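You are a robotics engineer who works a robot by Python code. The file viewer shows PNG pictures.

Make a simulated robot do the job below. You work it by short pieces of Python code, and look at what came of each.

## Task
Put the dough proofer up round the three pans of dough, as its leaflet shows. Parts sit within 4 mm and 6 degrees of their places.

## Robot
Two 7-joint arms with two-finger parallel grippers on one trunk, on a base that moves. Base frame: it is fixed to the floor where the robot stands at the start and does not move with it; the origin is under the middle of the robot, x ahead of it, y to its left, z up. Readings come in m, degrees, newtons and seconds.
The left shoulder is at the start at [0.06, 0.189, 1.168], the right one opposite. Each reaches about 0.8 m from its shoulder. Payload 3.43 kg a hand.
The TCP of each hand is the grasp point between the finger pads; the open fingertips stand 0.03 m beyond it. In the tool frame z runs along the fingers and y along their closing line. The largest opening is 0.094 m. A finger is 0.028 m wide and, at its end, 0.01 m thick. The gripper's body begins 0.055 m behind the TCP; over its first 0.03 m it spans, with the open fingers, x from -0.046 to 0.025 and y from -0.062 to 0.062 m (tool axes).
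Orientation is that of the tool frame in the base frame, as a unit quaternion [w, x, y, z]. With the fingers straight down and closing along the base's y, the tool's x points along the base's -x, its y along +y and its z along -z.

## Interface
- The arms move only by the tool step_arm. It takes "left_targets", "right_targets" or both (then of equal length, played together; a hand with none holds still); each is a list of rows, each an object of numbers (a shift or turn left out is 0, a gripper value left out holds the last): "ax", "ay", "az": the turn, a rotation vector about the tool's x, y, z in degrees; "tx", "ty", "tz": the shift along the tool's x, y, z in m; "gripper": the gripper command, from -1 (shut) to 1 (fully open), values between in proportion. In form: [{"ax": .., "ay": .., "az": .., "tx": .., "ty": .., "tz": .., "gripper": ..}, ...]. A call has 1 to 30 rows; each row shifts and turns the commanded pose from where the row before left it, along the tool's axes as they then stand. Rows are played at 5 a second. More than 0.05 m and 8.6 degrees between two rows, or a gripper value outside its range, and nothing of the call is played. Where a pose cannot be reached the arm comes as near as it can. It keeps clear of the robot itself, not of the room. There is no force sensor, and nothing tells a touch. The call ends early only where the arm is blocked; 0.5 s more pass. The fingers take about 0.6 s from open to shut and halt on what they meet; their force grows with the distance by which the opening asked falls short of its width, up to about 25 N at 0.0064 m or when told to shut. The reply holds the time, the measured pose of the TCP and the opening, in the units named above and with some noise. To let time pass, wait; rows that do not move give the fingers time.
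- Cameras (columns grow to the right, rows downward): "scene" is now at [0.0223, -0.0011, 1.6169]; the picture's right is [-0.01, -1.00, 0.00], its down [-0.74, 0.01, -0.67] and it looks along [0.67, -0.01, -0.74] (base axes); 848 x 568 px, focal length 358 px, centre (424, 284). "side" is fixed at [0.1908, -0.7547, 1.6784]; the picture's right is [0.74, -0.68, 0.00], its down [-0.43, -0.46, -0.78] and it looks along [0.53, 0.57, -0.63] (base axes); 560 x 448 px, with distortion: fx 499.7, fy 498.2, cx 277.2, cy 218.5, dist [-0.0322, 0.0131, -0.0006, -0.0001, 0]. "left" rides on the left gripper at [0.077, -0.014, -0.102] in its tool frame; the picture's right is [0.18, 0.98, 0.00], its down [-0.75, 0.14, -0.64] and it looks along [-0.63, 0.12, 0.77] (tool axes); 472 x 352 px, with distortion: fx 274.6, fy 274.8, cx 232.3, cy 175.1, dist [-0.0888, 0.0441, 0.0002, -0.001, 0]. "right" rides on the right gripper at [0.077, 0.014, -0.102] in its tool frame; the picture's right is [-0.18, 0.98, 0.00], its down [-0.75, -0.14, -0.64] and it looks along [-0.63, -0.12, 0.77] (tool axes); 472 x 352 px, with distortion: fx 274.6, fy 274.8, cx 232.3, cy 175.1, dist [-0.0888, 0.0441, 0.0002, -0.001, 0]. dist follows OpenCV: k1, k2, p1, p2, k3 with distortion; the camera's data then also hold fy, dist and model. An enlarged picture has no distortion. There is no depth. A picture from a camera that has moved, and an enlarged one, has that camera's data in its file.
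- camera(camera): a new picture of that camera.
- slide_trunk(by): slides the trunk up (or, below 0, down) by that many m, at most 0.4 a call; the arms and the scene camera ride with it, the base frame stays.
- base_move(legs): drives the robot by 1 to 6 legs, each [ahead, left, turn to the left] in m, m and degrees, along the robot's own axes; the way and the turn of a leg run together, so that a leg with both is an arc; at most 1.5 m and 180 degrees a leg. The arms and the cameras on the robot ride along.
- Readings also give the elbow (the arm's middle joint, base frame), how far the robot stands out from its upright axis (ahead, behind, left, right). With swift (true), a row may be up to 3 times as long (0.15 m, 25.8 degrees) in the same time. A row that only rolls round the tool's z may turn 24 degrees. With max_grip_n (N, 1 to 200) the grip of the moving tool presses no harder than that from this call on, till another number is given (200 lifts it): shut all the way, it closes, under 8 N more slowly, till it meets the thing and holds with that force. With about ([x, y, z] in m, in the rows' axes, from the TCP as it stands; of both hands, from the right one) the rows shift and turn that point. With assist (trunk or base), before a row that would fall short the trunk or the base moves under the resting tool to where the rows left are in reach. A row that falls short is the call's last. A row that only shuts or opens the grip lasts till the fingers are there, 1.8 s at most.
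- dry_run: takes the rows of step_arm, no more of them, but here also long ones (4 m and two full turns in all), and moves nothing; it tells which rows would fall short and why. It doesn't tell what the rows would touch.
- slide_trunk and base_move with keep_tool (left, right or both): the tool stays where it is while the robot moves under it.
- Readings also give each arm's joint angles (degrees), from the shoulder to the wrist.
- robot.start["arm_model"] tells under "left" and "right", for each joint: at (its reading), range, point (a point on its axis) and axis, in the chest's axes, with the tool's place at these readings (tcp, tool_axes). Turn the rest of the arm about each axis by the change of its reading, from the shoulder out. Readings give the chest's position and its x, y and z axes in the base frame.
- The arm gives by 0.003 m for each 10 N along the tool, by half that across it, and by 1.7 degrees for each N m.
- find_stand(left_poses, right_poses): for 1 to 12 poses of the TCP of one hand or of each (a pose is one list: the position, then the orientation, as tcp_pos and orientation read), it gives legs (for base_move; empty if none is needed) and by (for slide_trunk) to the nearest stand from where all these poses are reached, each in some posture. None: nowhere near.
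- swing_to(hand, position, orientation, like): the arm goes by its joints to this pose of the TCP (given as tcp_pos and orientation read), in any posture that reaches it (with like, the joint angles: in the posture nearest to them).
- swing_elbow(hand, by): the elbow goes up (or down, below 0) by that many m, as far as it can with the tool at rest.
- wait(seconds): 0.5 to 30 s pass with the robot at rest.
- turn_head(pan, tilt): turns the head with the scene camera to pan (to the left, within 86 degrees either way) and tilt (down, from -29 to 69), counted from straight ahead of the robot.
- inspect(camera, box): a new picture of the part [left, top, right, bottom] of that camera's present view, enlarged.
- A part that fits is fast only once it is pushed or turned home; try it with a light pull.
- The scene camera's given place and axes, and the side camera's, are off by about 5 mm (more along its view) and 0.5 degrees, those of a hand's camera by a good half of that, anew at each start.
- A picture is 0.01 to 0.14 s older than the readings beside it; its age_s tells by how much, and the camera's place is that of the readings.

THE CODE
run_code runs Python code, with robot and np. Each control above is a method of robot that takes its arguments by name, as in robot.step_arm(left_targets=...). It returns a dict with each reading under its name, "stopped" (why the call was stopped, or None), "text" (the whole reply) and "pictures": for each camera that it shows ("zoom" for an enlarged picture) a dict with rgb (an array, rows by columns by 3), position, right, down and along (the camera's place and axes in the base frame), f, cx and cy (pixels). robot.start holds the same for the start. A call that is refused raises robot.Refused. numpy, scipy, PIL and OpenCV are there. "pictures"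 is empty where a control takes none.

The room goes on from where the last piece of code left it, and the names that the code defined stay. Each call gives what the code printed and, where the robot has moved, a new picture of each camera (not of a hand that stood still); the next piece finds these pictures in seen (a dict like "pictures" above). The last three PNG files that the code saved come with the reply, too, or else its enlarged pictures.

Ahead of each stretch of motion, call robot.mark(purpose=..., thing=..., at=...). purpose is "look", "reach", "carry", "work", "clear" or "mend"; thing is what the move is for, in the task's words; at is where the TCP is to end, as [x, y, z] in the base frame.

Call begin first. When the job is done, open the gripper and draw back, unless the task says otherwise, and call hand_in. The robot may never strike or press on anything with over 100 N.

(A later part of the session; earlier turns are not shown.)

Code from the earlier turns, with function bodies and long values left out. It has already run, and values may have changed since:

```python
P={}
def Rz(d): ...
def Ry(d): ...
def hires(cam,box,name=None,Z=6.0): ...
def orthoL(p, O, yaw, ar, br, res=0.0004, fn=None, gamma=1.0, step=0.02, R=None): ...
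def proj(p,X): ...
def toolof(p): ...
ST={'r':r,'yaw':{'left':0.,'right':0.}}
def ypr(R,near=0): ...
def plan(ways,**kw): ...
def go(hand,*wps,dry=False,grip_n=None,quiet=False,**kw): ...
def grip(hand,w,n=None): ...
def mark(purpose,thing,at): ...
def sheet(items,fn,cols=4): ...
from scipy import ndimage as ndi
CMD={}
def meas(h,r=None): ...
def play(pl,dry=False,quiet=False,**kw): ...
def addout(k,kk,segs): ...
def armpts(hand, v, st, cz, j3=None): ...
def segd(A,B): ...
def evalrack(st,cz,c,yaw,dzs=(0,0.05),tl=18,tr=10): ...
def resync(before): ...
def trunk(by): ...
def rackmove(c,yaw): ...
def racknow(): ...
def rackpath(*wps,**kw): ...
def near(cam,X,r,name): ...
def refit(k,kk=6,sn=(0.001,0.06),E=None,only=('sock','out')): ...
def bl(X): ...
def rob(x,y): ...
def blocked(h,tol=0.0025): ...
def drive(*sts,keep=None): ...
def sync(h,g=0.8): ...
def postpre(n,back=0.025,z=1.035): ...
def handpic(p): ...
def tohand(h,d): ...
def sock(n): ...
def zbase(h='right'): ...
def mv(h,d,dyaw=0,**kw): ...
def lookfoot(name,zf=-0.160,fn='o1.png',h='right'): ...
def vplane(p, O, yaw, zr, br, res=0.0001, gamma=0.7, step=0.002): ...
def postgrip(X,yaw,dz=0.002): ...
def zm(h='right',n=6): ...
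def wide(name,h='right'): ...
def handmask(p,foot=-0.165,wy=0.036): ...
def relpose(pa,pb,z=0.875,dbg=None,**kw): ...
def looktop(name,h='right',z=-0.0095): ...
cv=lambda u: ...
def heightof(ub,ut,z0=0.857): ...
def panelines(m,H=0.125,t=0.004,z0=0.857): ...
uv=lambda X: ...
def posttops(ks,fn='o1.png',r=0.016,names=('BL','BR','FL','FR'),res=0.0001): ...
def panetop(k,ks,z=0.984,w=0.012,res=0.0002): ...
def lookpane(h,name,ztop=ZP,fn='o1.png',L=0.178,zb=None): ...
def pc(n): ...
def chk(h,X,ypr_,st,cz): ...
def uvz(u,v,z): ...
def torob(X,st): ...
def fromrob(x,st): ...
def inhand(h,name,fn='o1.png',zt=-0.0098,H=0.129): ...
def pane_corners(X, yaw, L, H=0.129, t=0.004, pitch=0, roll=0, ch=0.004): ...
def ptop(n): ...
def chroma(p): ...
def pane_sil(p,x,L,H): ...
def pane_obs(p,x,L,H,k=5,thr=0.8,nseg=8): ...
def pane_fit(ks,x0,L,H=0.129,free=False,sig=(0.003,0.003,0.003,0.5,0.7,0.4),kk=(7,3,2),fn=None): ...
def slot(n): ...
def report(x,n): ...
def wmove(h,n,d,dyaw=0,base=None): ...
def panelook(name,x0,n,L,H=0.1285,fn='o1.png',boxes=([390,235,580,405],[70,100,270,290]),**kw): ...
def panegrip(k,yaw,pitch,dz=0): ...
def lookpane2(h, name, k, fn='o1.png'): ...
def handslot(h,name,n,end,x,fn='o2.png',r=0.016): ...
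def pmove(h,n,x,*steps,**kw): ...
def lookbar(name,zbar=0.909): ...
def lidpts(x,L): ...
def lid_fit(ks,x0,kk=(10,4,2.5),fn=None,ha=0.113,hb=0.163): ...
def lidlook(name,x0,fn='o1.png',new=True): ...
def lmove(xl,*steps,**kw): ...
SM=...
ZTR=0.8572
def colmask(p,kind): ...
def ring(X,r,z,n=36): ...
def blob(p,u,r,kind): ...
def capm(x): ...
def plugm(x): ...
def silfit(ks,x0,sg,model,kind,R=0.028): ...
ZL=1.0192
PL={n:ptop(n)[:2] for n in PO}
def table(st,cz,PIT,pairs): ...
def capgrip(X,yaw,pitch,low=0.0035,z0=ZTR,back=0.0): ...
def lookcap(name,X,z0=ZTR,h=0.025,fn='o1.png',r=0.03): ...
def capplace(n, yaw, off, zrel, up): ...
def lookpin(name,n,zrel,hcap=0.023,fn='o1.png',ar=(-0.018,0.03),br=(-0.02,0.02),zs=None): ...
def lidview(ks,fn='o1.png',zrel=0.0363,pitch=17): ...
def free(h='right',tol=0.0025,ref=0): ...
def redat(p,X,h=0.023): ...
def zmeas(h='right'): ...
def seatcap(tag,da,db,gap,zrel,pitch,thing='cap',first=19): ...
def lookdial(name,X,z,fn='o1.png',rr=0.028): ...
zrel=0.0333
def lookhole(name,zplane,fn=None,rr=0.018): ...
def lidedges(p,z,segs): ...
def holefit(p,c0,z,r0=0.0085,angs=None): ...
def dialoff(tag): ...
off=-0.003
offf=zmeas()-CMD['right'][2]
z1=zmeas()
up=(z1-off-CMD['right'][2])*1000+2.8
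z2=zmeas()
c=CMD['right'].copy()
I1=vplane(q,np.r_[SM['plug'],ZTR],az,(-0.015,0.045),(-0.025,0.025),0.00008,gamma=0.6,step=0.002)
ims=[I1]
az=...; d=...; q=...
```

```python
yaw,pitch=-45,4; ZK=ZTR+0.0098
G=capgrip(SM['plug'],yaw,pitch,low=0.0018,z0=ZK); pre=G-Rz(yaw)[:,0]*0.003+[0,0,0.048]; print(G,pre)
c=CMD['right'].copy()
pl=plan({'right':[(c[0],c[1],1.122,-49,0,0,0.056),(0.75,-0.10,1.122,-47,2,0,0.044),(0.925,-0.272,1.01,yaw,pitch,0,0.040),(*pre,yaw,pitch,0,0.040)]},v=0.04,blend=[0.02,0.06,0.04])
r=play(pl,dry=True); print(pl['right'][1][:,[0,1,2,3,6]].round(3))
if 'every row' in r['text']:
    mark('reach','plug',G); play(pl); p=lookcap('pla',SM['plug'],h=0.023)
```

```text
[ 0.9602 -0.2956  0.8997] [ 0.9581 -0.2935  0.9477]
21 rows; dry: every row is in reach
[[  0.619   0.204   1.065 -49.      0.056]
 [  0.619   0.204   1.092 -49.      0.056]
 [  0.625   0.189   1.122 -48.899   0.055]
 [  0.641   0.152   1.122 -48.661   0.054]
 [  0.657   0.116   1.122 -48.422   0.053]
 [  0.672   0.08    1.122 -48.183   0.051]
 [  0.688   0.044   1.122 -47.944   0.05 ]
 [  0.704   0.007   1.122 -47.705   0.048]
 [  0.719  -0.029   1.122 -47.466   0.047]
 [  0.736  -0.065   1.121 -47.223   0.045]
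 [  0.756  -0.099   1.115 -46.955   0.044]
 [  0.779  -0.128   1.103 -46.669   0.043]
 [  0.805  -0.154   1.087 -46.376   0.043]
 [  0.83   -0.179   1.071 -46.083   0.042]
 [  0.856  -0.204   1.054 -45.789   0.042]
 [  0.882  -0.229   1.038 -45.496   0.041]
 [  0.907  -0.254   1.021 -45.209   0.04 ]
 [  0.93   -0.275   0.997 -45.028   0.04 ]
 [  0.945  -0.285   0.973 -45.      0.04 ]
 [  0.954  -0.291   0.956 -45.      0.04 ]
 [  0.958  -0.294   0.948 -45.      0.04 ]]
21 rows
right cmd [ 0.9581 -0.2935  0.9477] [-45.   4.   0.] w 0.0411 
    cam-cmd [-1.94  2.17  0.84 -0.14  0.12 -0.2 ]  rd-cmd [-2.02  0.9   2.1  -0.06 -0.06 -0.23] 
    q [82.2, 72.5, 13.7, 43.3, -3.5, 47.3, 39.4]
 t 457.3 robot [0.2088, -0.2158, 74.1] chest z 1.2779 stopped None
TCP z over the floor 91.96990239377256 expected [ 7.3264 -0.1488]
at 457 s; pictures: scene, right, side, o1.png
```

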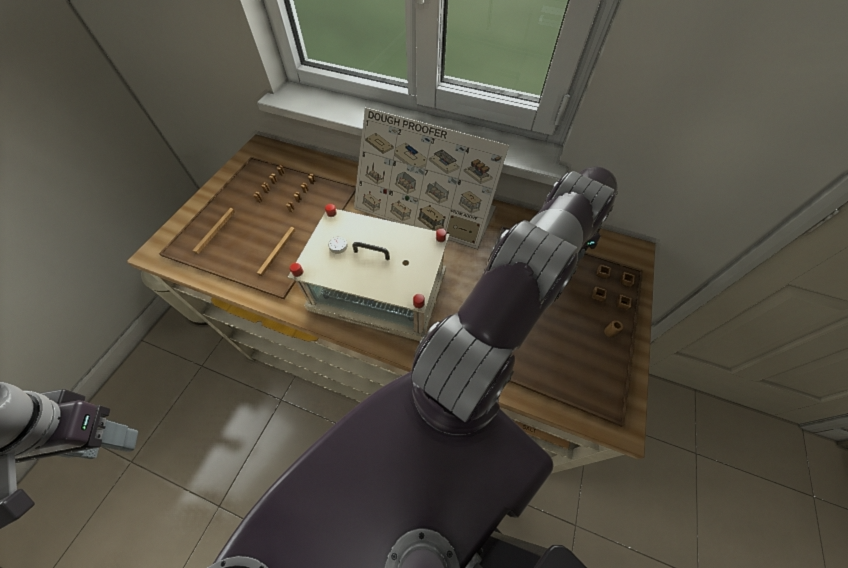

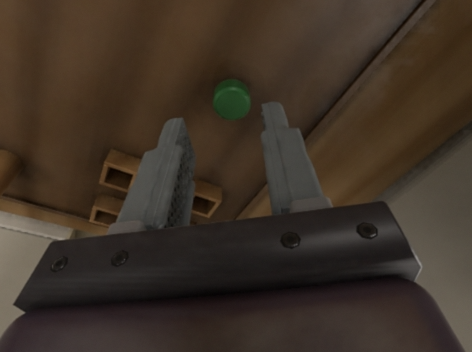

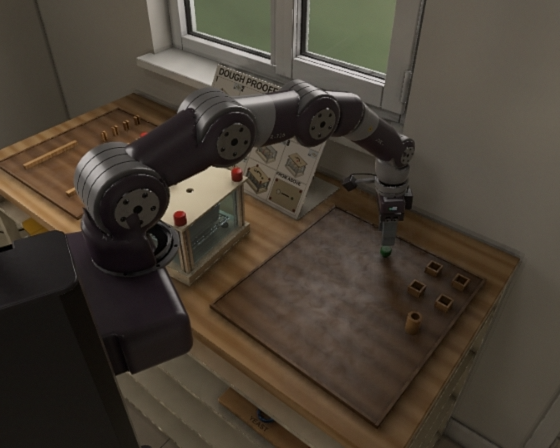

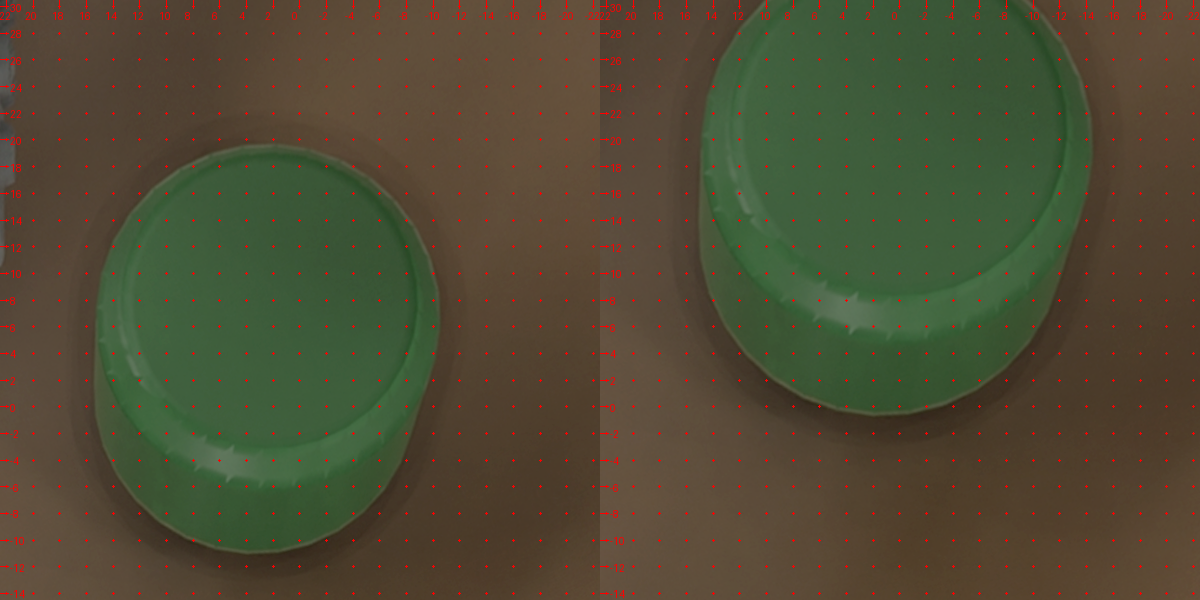

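```python
off0=zmeas()-CMD['right'][2]
go('right',mv('right',(6.3,2.2,-22)),mv('right',(6.3,2.2,-49.0)),v=0.013,blend=0.006)
ok=free(ref=off0)
p=lookcap('plb',SM['plug'],h=0.023)
```

```text
7 rows
right cmd [ 0.9641 -0.2964  0.8987] [-45.   4.   0.] w 0.0411 
    cam-cmd [-1.48  0.73 -1.07 -0.04  0.02 -0.31]  rd-cmd [-1.13  1.6   0.6  -0.06 -0.06 -0.23] 
    q [82.4, 86.3, 8.0, 32.8, -3.3, 49.7, 39.0]
 t 459.2 robot [0.2088, -0.2158, 74.1] chest z 1.2779 stopped None
z offset -1.7
TCP z over the floor 41.26640749844901 expected [-0.3185 -1.6666]
at 459 s; pictures: scene, right, side, o1.png
```

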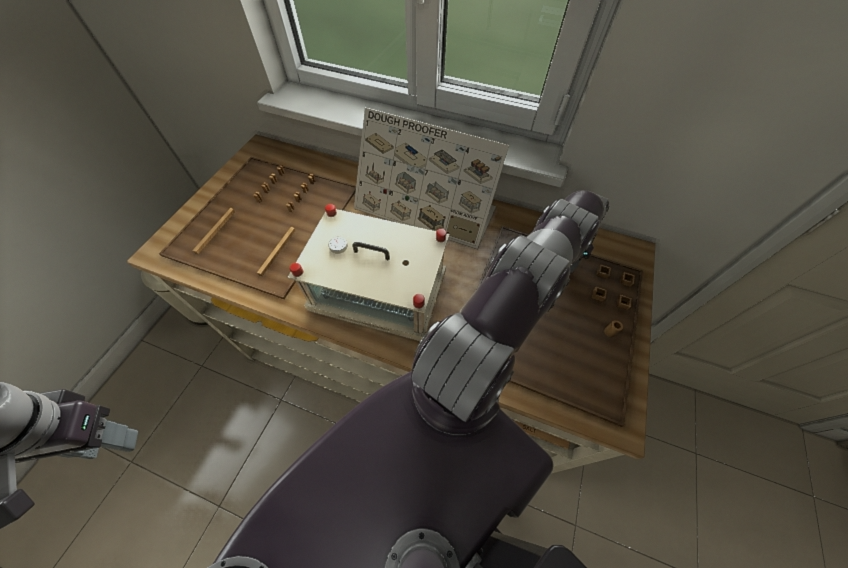

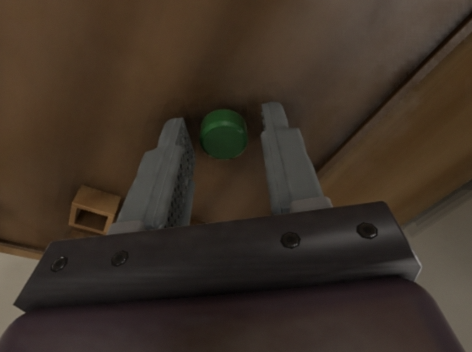

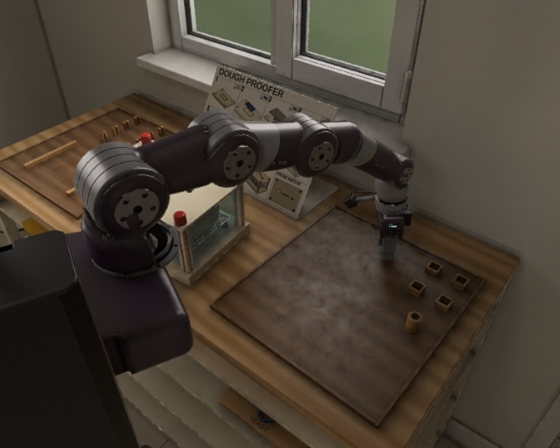

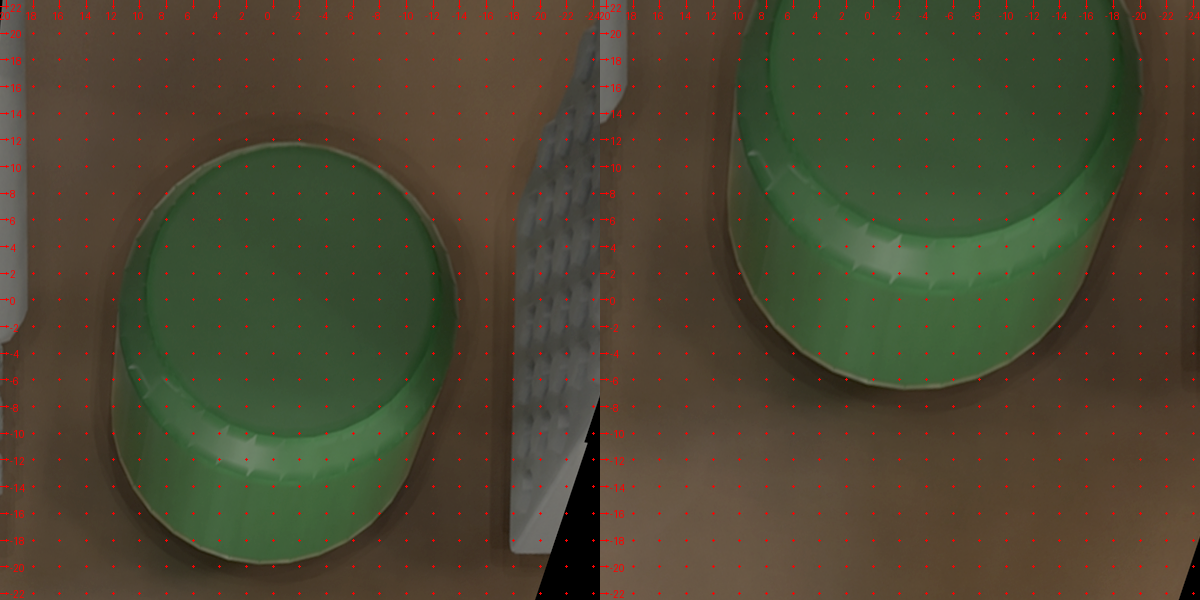

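```python
go('right',mv('right',(-0.7,-1.0,1.4)),v=0.004,ease=(0,0),quiet=True)
grip('right',0,n=25); p=lookcap('plc',SM['plug'],h=0.023)
```

```text
right cmd [ 0.9629 -0.2966  0.9001] [-45.   4.   0.] w 0.0246 
    cam-cmd [-2.11  1.77 -0.04 -0.16  0.06 -0.25]  rd-cmd [-0.52  1.31 -0.4  -0.06 -0.06 -0.23] 
    q [82.5, 85.5, 8.6, 33.5, -3.4, 49.3, 39.0]
 t 460.3 robot [0.2088, -0.2158, 74.1] chest z 1.2779 stopped None
TCP z over the floor 42.68229056952144 expected [ 1.5675 -0.9606]
at 460 s; pictures: scene, right, side, o1.png
```

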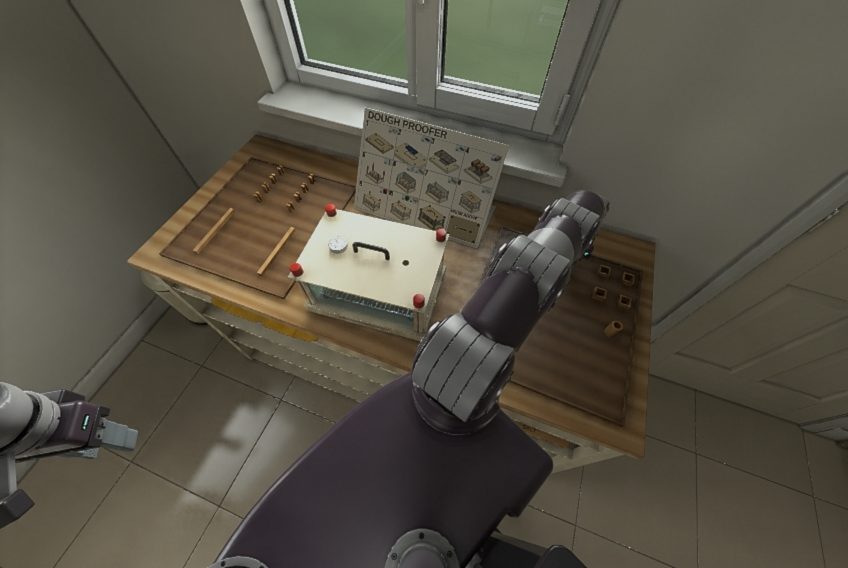

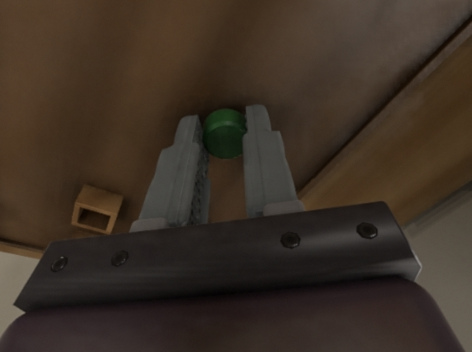

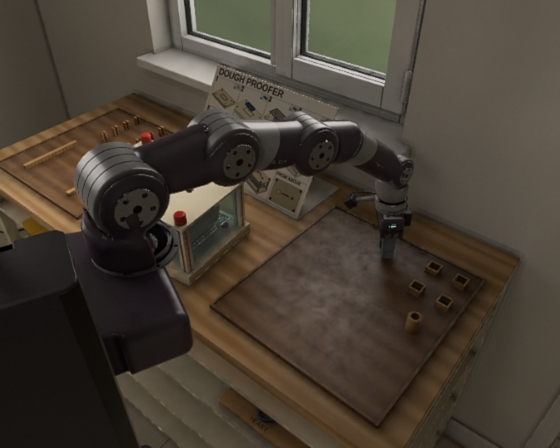

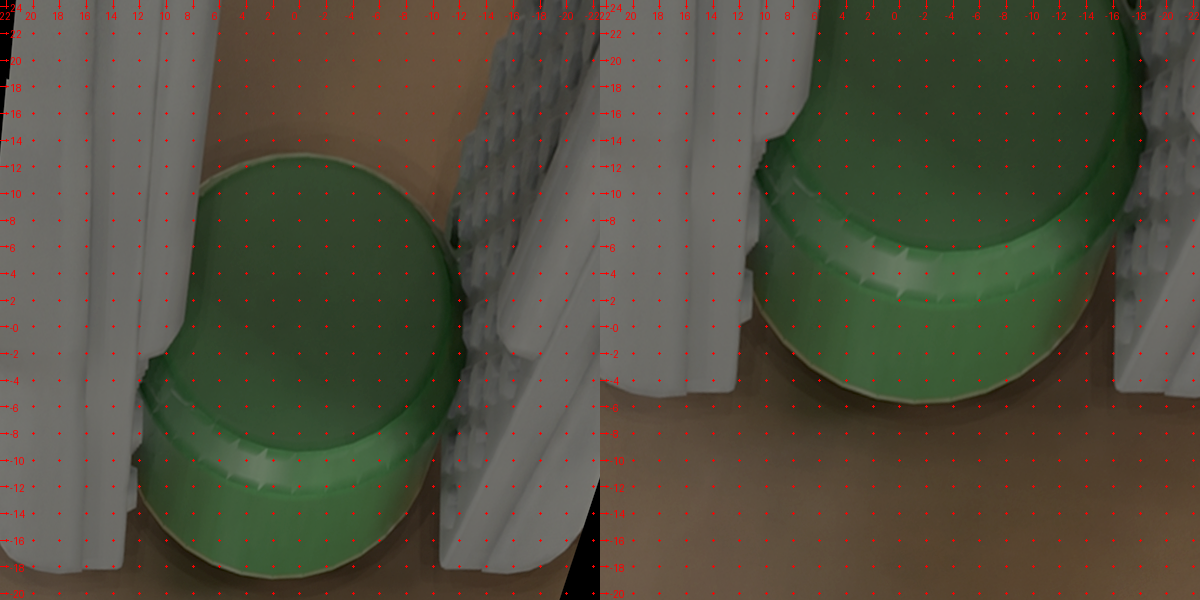

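```python
offP,zrel=0.0016,0.0329; yaw=-45; c=CMD['right'].copy()
hP=PL['hP']+Rz(13.3)[:2,:2]@np.array([-0.0008,0.0015])
T=np.r_[hP-Rz(yaw)[:2,0]*offP,ZL+zrel+0.027]-np.array([-0.0012,0.0020,-0.001]); print(T)
pl=plan({'right':[(c[0],c[1],0.94,yaw,4),(0.76,-0.10,1.11,yaw,4),(T[0],T[1],1.115,yaw,4),(*T,yaw,4)]},v=0.04,blend=[0.03,0.06,0.02],ease=(2,4))
r=play(pl,dry=True); print(pl['right'][1][:,:5].round(3))
if 'every row' in r['text']:
    mark('carry','plug',np.r_[T[:2],ZL+zrel]); play(pl)
    p=lookpin('plp','hP',zrel,hcap=0.0132,zs=None)
    t,R=toolof(p); a,b=meas('right'); dz=(a[2]-b[2])/2; yw=ypr(R,yaw)[0]
    sheet([orthoL(p,np.r_[t[:2],z],yw,(-0.02,0.022),(-0.018,0.018),0.00006,None,gamma=0.9,step=0.002) for z in (t[2]-zrel+0.0132,ZL+dz)],'o1.png',2)
    wide('plw')
```

```text
[0.6574 0.0381 1.0801]
18 rows; dry: every row is in reach
[[  0.963  -0.297   0.913 -45.      4.   ]
 [  0.959  -0.293   0.937 -45.      4.   ]
 [  0.939  -0.273   0.96  -45.      4.   ]
 [  0.916  -0.251   0.98  -45.      4.   ]
 [  0.893  -0.229   0.999 -45.      4.   ]
 [  0.87   -0.206   1.018 -45.      4.   ]
 [  0.846  -0.184   1.038 -45.      4.   ]
 [  0.823  -0.161   1.057 -45.      4.   ]
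 [  0.8    -0.139   1.076 -45.      4.   ]
 [  0.777  -0.116   1.094 -45.      4.   ]
 [  0.753  -0.089   1.106 -45.      4.   ]
 [  0.73   -0.06    1.111 -45.      4.   ]
 [  0.708  -0.03    1.113 -45.      4.   ]
 [  0.686   0.      1.114 -45.      4.   ]
 [  0.668   0.024   1.114 -45.      4.   ]
 [  0.658   0.038   1.103 -45.      4.   ]
 [  0.657   0.038   1.088 -45.      4.   ]
 [  0.657   0.038   1.08  -45.      4.   ]]
18 rows
right cmd [0.6574 0.0381 1.0801] [-45.   4.   0.] w 0.0246 
    cam-cmd [-0.03  1.3  -0.84 -0.02 -0.01 -0.22]  rd-cmd [-0.47  1.71 -1.   -0.06 -0.06 -0.23] 
    q [27.6, 14.1, 37.6, 98.2, -7.9, 30.5, 98.5]
 t 464.9 robot [0.2088, -0.2158, 74.1] chest z 1.2766 stopped None
rim over lid 27.1 expected [ 1.98 -0.44] pitch [ 3.99 -0.22]
at 465 s; pictures: scene, right, side, o1.png
```

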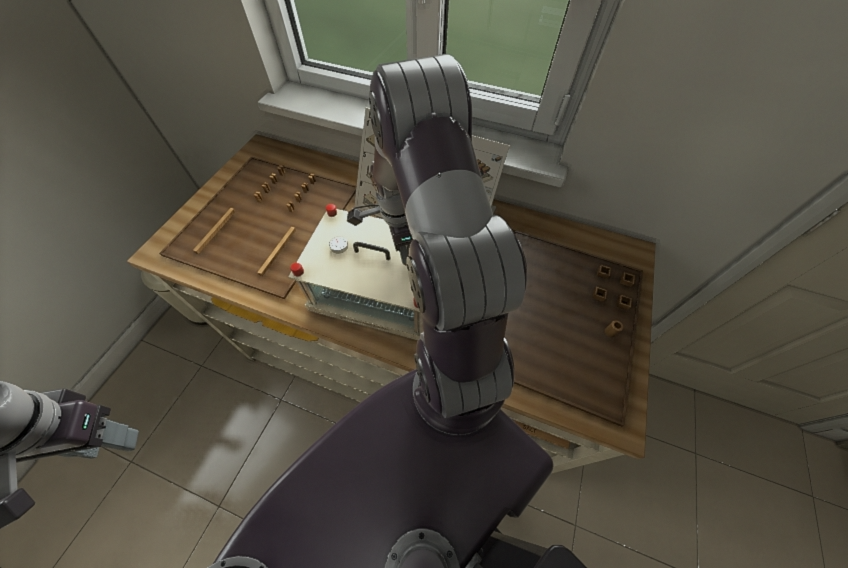

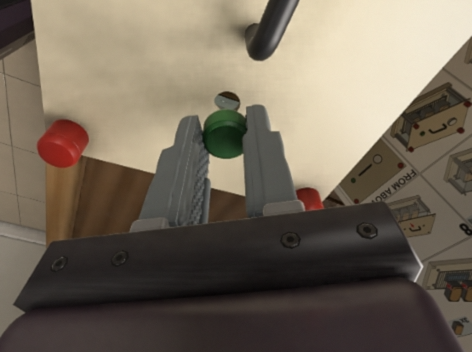

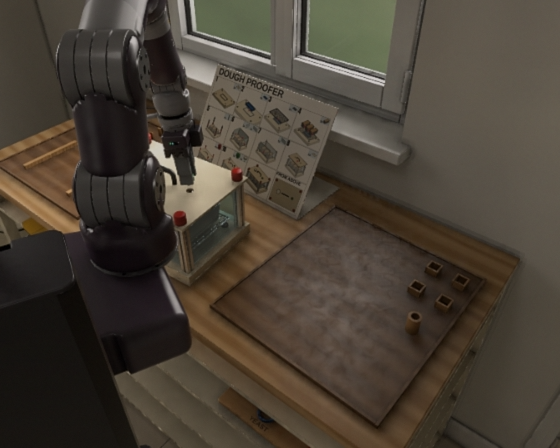

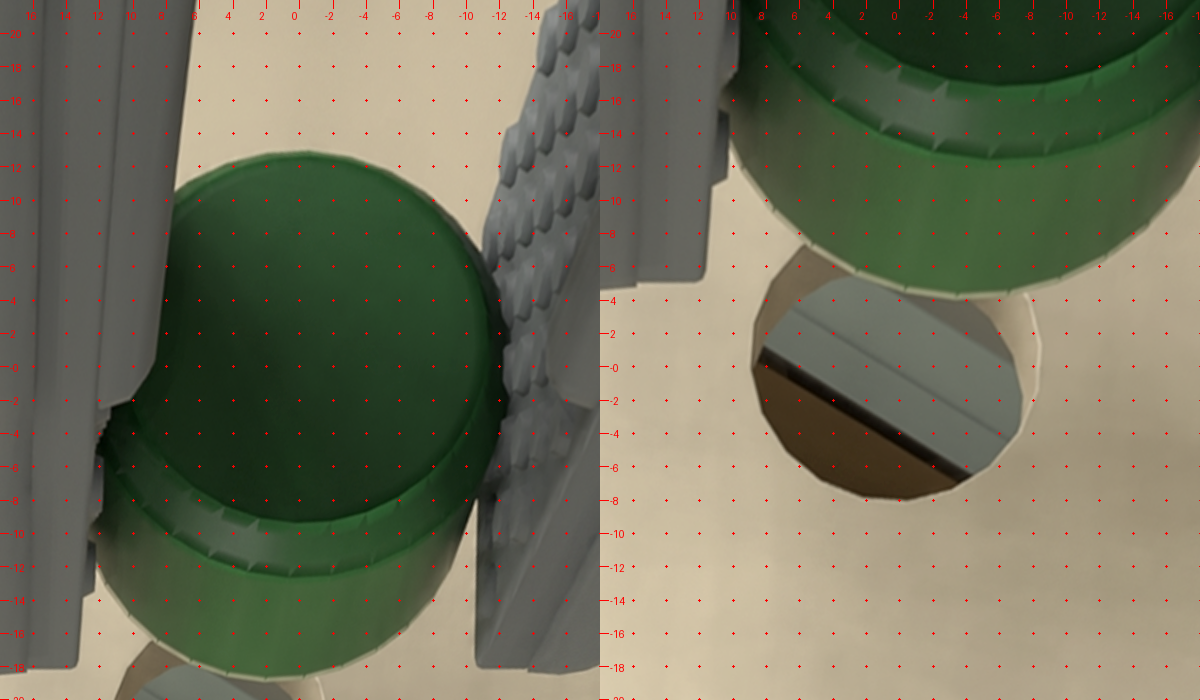

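```python
seatcap('pls',-1.0,0.4,27.1,zrel,4,thing='plug',first=21)
ims=[]
for k in ('plsb','plsc'):
    if k in P:
        q=handpic(P[k]); R=Ry(4); ims.append(orthoL(q,R@np.array([0,0,-zrel]),0,(-0.06,0.03),(-0.1,0.1),0.00016,None,gamma=1.0,step=0.004,R=R))
if ims: sheet(ims,'o1.png',1)
```

```text
z offset -0.0
stop: rim over lid -0.9, press 20 N
pull: hand rose 3.4 of 3.2
at 468 s; pictures: scene, right, side, o1.png
```

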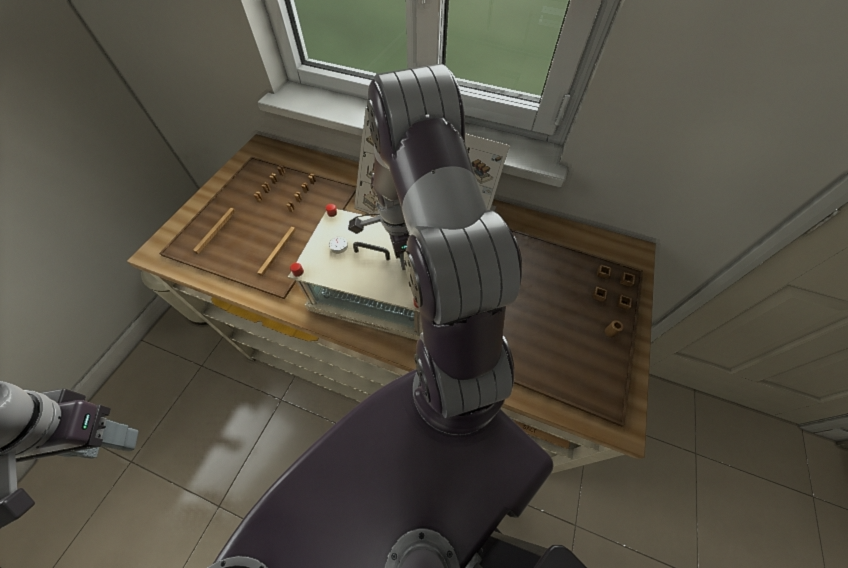

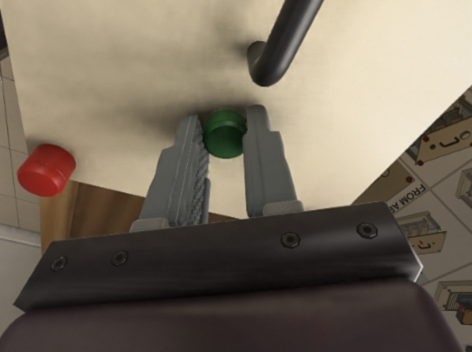

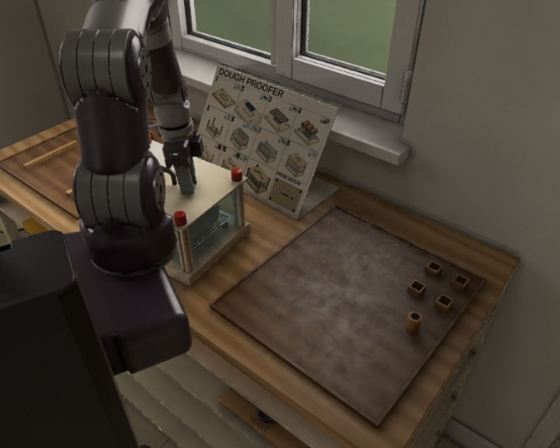

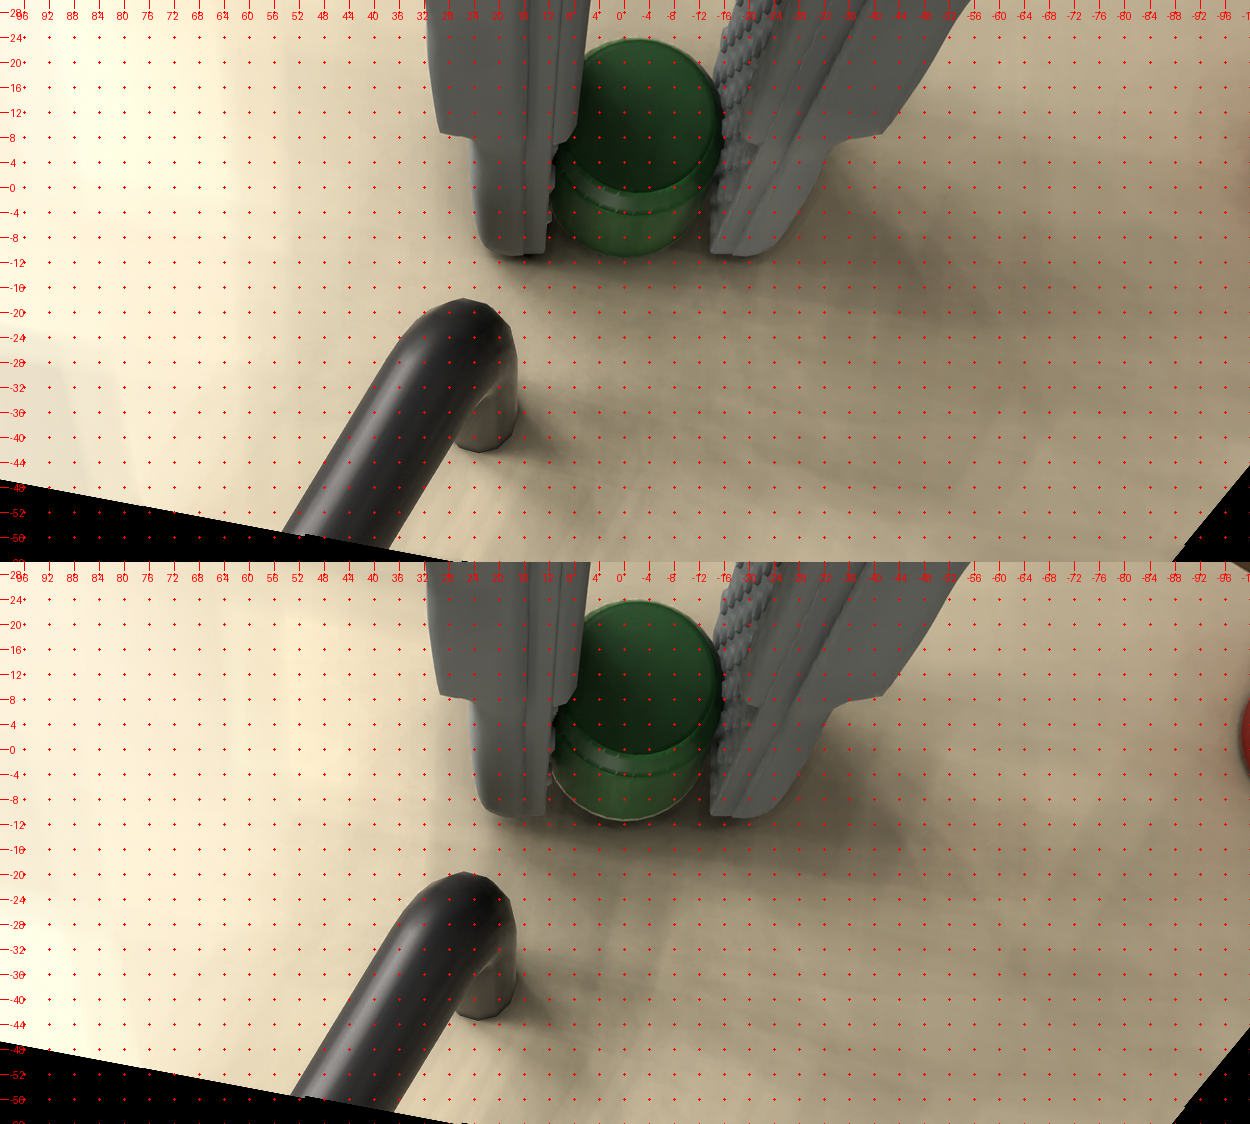

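```python
def edges2(p,O,segs):
    global PL
    keep=PL['hT']; PL['hT']=O
    try: return lidedges(p,ZL,segs)
    finally: PL['hT']=keep
def plugrel(tag):
    p=hires('right',[330,60,472,215],tag); p2=hires('right',[0,20,70,170],tag+'f'); p3=hires('right',[190,90,260,170],tag+'k')
    e=edges2(p,PL['hP'],{'back':('a',0.111,-0.02,0.05)}); f=edges2(p2,PL['hP'],{'front':('a',-0.113,-0.03,0.03)})
    t,R=toolof(p); H=(p['position'][2]-ZL)*1000; w=e['back'][1]-f['front'][1]; h=(t[2]-ZL)*1000+H*(224/w-1)
    print(tag,'TCP over lid %.2f'%h,'CMD over ZL %.2f'%((CMD['right'][2]-ZL)*1000),'read %.2f'%((zmeas()-ZL)*1000),e,f); return h
h0=plugrel('pr0')
for k in ('plw','plsb','plsc'):
    p=P[k]; print(k,edges2(p,PL['hP'],{'back':('a',0.111,-0.02,0.05),'front':('a',-0.113,-0.07,0.0)}),toolof(p)[0])
```

```text
pr0 TCP over lid 33.59 CMD over ZL 36.11 read 35.37 {'back': (15, np.float64(111.99), np.float64(-0.48), np.float64(0.01))} {'front': (9, np.float64(-113.48), np.float64(-1.85), np.float64(0.44))}
plw {'back': (15, np.float64(113.08), np.float64(-0.3), np.float64(0.02)), 'front': (15, np.float64(-112.56), np.float64(0.93), np.float64(0.91))} [0.6573 0.0394 1.0793]
plsb {'back': (15, np.float64(113.8), np.float64(-0.29), np.float64(0.02))} [0.6576 0.0423 1.0507]
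plsc {'back': (15, np.float64(111.98), np.float64(-0.49), np.float64(0.02))} [0.656  0.0419 1.0536]
at 468 s; pictures: 4431_zoom.png, 4432_zoom.png, 4433_zoom.png
```

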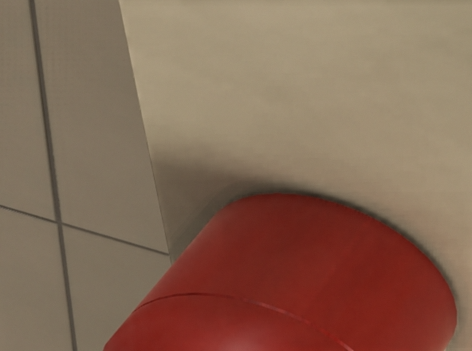

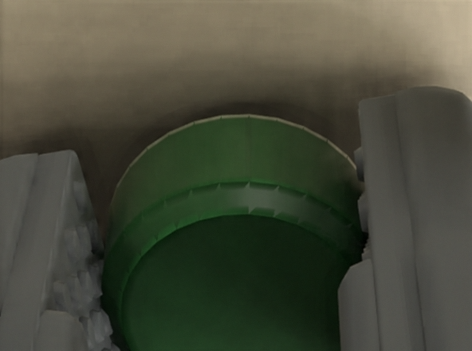

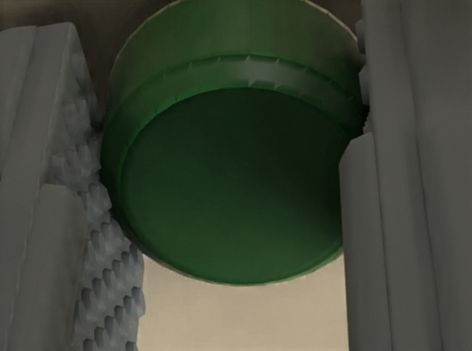

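```python
def edgec(p,O,val,lo,hi,kind='a'):
    rgb=p['rgb'].astype(np.float32); pts=[]
    for s in np.linspace(lo,hi,25):
        d=np.linspace(-0.004,0.004,161)+val; V=[]
        for ds in np.linspace(-0.0008,0.0008,7):
            L=np.c_[d,np.full_like(d,s+ds)]; u=proj(p,np.c_[O+L@Rz(13.3)[:2,:2].T,np.full(len(d),ZL)])
            V.append(np.stack([ndi.map_coordinates(rgb[...,k],[u[:,1],u[:,0]],order=1,cval=0) for k in range(3)],1))
        V=np.array(V)
        if V.sum(2).min()<6: continue
        v=V.mean(0); gr=np.linalg.norm(np.gradient(ndi.gaussian_filter1d(v,3,axis=0),axis=0),axis=1); pts.append((s,d[np.argmax(gr)]))
    pts=np.array(pts); best=None
    for i in range(len(pts)):
        for j in range(i+4,len(pts)):
            c=np.polyfit(pts[[i,j],0],pts[[i,j],1],1); m=np.abs(np.polyval(c,pts[:,0])-pts[:,1])<0.00008
            if best is None or m.sum()>best.sum(): best=m
    c=np.polyfit(pts[best,0],pts[best,1],1); return round(c[1]*1000,2),round(np.degrees(c[0]),2),int(best.sum()),len(pts)
def plugrel(tag,new=True):
    if new: hires('right',[330,60,472,215],tag); hires('right',[0,0,70,170],tag+'f'); hires('right',[190,90,260,170],tag+'k')
    p,p2=P[tag],P[tag+'f']; e=edgec(p,PL['hP'],0.112,-0.02,0.05); f=edgec(p2,PL['hP'],-0.113,-0.035,0.04)
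    t,R=toolof(p); H=(p['position'][2]-ZL)*1000; w=e[0]-f[0]; h=(t[2]-ZL)*1000+H*(224/w-1)
    print(tag,'TCP over lid %.2f'%h,'CMD over ZL %.2f'%((CMD['right'][2]-ZL)*1000),'read %.2f'%((zmeas()-ZL)*1000),e,f); return h
h0=plugrel('pr0'); 
print(edgec(P['plw'],PL['hP'],0.112,-0.02,0.05),edgec(P['plw'],PL['hP'],-0.113,-0.035,0.04))
orthoL(P['pr0f'],np.r_[PL['hP'],ZL],13.3,(-0.13,-0.08),(-0.07,0.05),0.00015,'o1.png',step=0.01)
```

```text
pr0 TCP over lid 33.89 CMD over ZL 36.11 read 35.37 (np.float64(111.99), np.float64(-0.49), 25, 25) (np.float64(-112.96), np.float64(-0.36), 14, 14)
(np.float64(113.08), np.float64(-0.32), 25, 25) (np.float64(-113.09), np.float64(-0.47), 18, 18)
at 468 s; pictures: o1.png
```

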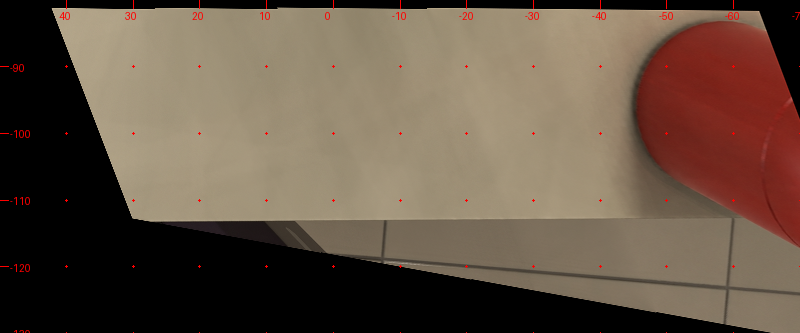

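```python
ims=[]
for k in ('plsb','plsc'):
    q=handpic(P[k]); R=Ry(4); ims.append(orthoL(q,R@np.array([0,0,-zrel]),0,(-0.018,0.002),(-0.028,0.028),0.00004,None,gamma=0.6,step=0.002,R=R))
sheet(ims,'o1.png',1)
q=hires('side',[168,168,212,204],'s_pl2'); d=np.r_[PL['hP'],0]-q['position']; az=np.degrees(np.arctan2(d[1],d[0])); print(az,(q['position'][2]-1.025)/np.hypot(*d[:2]))
vplane(q,np.r_[PL['hP'],ZL],az,(-0.03,0.035),(-0.035,0.035),0.00007,gamma=0.7,step=0.002).save('o2.png')
```

```text
59.45305262911626 0.710155594414427
at 468 s; pictures: o1.png, o2.png
```

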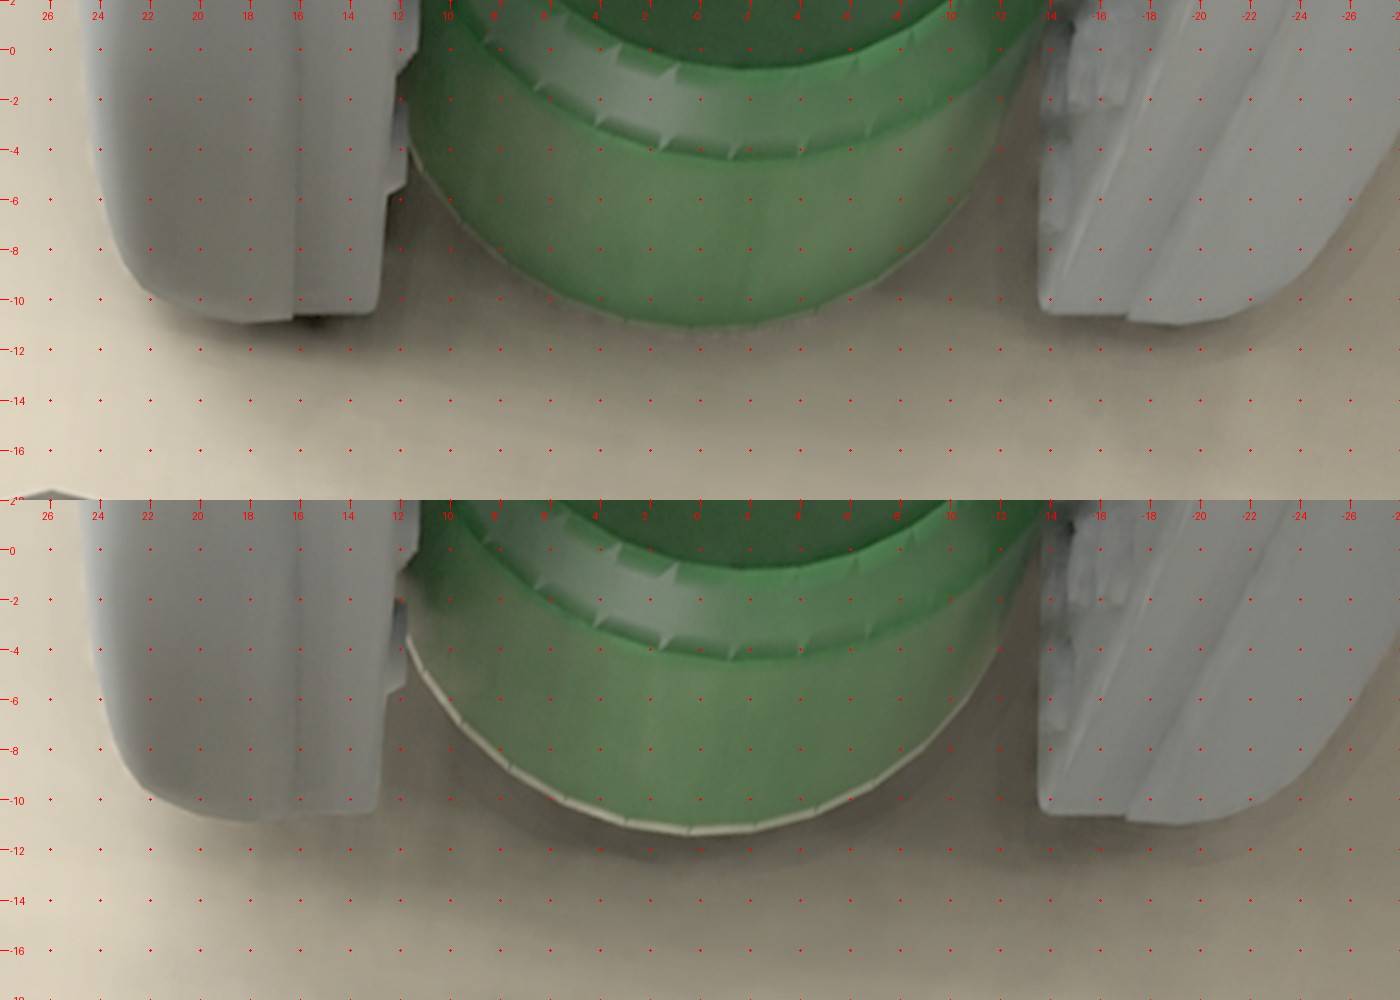

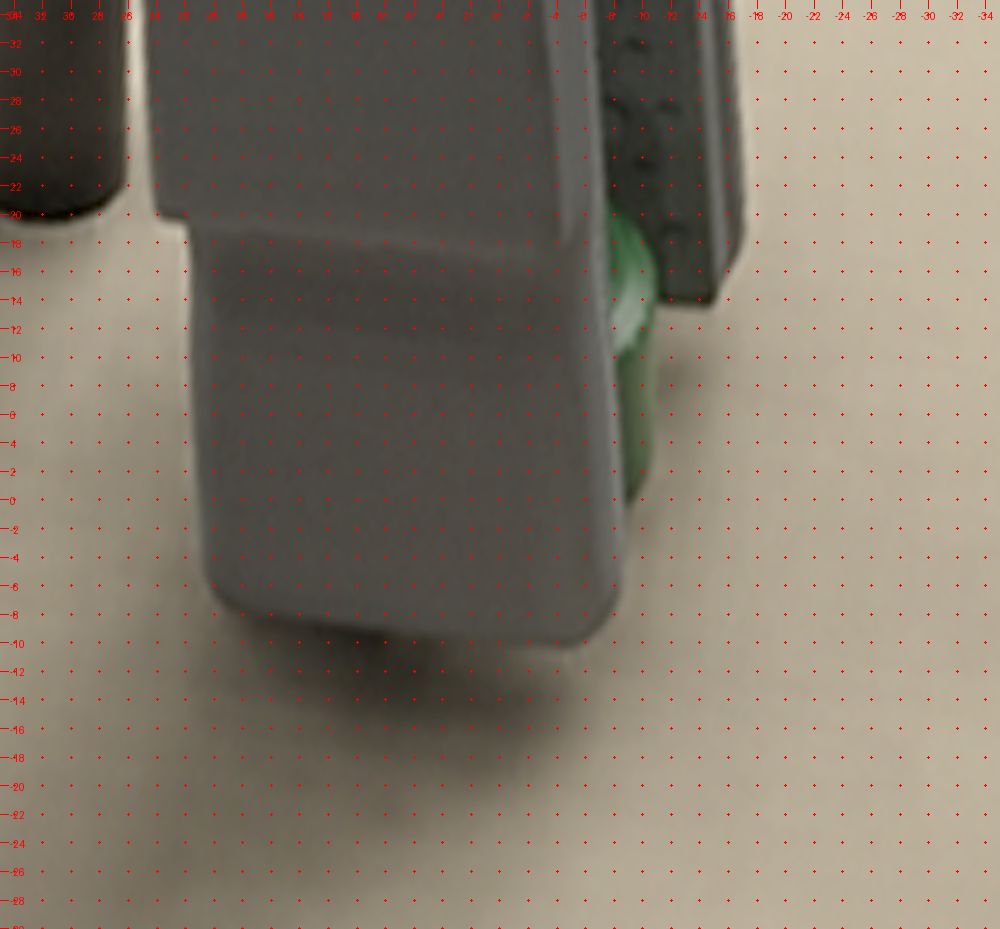

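```python
def toz(h): 
    return (CMD['right'][0],CMD['right'][1],ZL+h/1000)
go('right',toz(46.0),v=0.005,ease=(0,0),quiet=True)
go('right',toz(25.6),v=0.004,ease=(0,1),quiet=True)
h1=plugrel('pr1')
go('right',toz(35.0),v=0.004,ease=(0,1),quiet=True)
h2=plugrel('pr2')
ims=[]
for k in ('pr1k','pr2k'):
    q=handpic(P[k]); R=Ry(4); ims.append(orthoL(q,R@np.array([0,0,-zrel]),0,(-0.018,0.002),(-0.022,0.022),0.00004,None,gamma=0.6,step=0.002,R=R))
sheet(ims,'o1.png',1)
```

```text
pr1 TCP over lid 30.01 CMD over ZL 25.60 read 31.50 (np.float64(111.9), np.float64(-0.0), 25, 25) (np.float64(-115.46), np.float64(-0.27), 12, 12)
pr2 TCP over lid 32.11 CMD over ZL 35.00 read 34.13 (np.float64(112.45), np.float64(0.05), 25, 25) (np.float64(-114.26), np.float64(-0.11), 13, 13)
at 471 s; pictures: scene, side, o1.png
```

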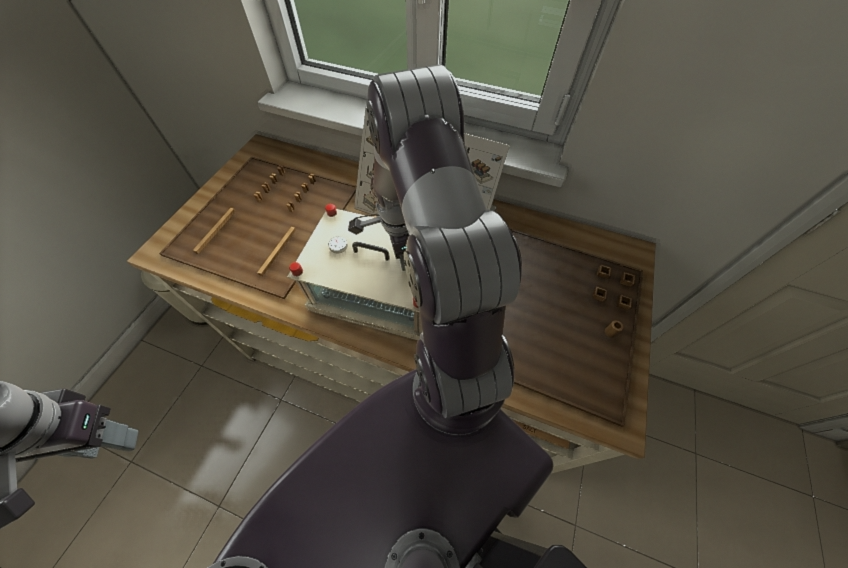

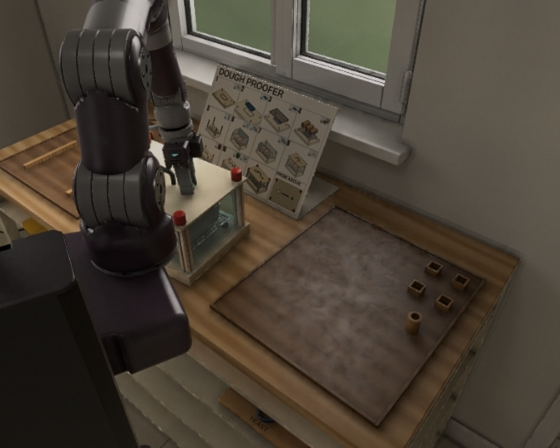

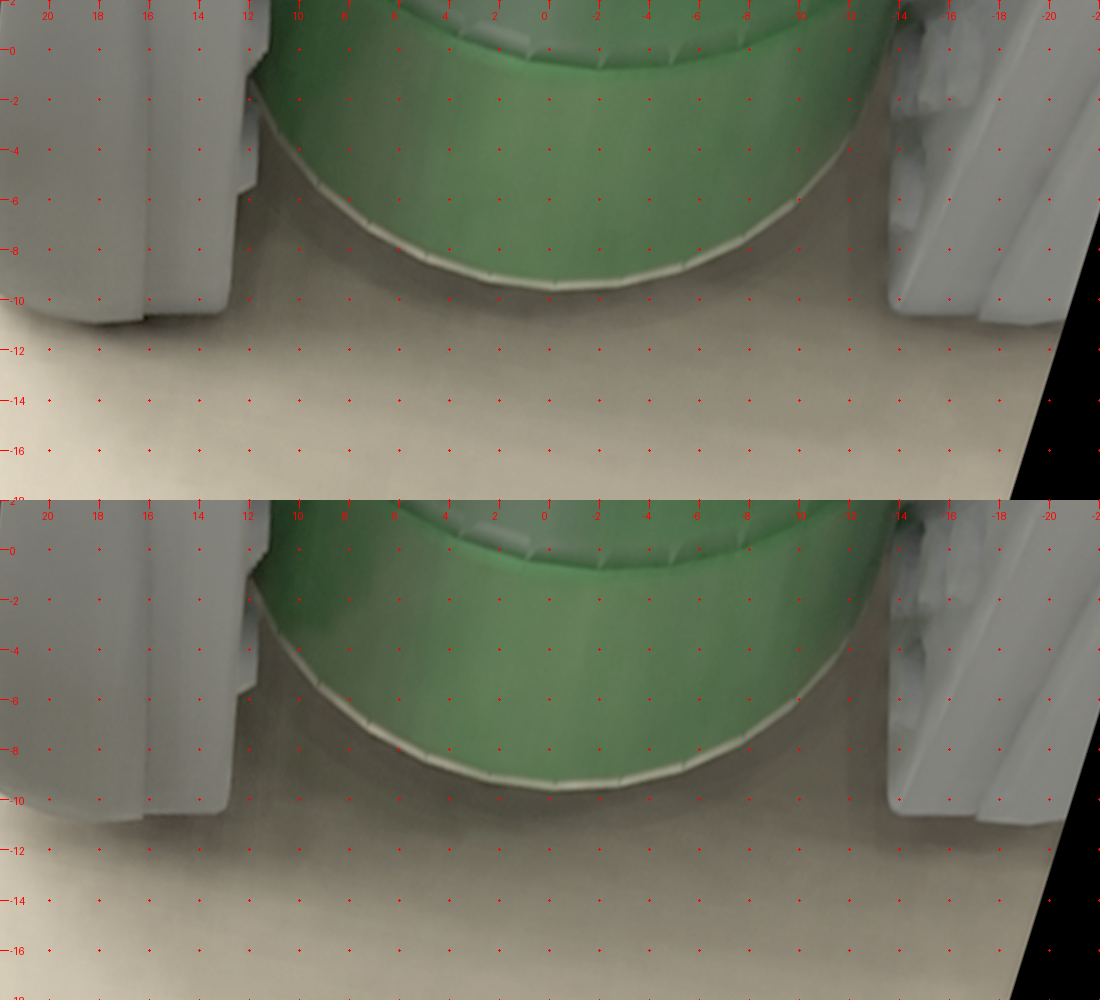

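```python
wide('pr2w'); ims=[]
for k in ('plsc','pr2w'):
    q=handpic(P[k]); R=Ry(4); ims.append(orthoL(q,R@np.array([0,0,-zrel]),0,(-0.05,0.034),(-0.028,0.032),0.00009,None,gamma=0.7,step=0.002,R=R))
sheet(ims,'o1.png',2)
q=hires('side',[168,168,212,204],'s_pl3'); d=np.r_[PL['hP'],0]-q['position']; az=np.degrees(np.arctan2(d[1],d[0]))
sheet([vplane(P[k],np.r_[PL['hP'],ZL],az,(-0.015,0.03),(-0.022,0.022),0.00007,gamma=0.7,step=0.002) for k in ('s_pl2','s_pl3')],'o2.png',2)
print(meas('right'),CMD['right'],ST['r']['right_opening'] if 'right_opening' in ST['r'] else ST['r'].keys())
```

```text
(array([  0.6559,   0.0422,   1.0529, -45.0565,   4.0511,  -0.2686]), array([  0.6547,   0.0413,   1.0538, -45.1678,   4.0894,  -0.2847])) [  0.6569   0.0391   1.0542 -45.       4.       0.    ] dict_keys(['stopped', 'text', 'time', 'left_tcp_pos', 'left_orientation', 'left_width', 'left_joint angles', 'left_elbow', 'right_tcp_pos', 'right_orientation', 'right_width', 'right_joint angles', 'right_elbow', "right joints allow a turn about the tool's z of", 'trunk travel left (down, up)', 'robot x, y, heading', 'stands out', 'chest position', 'chest axes', 'head pan, tilt', 'pictures'])
at 471 s; pictures: o1.png, o2.png
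```

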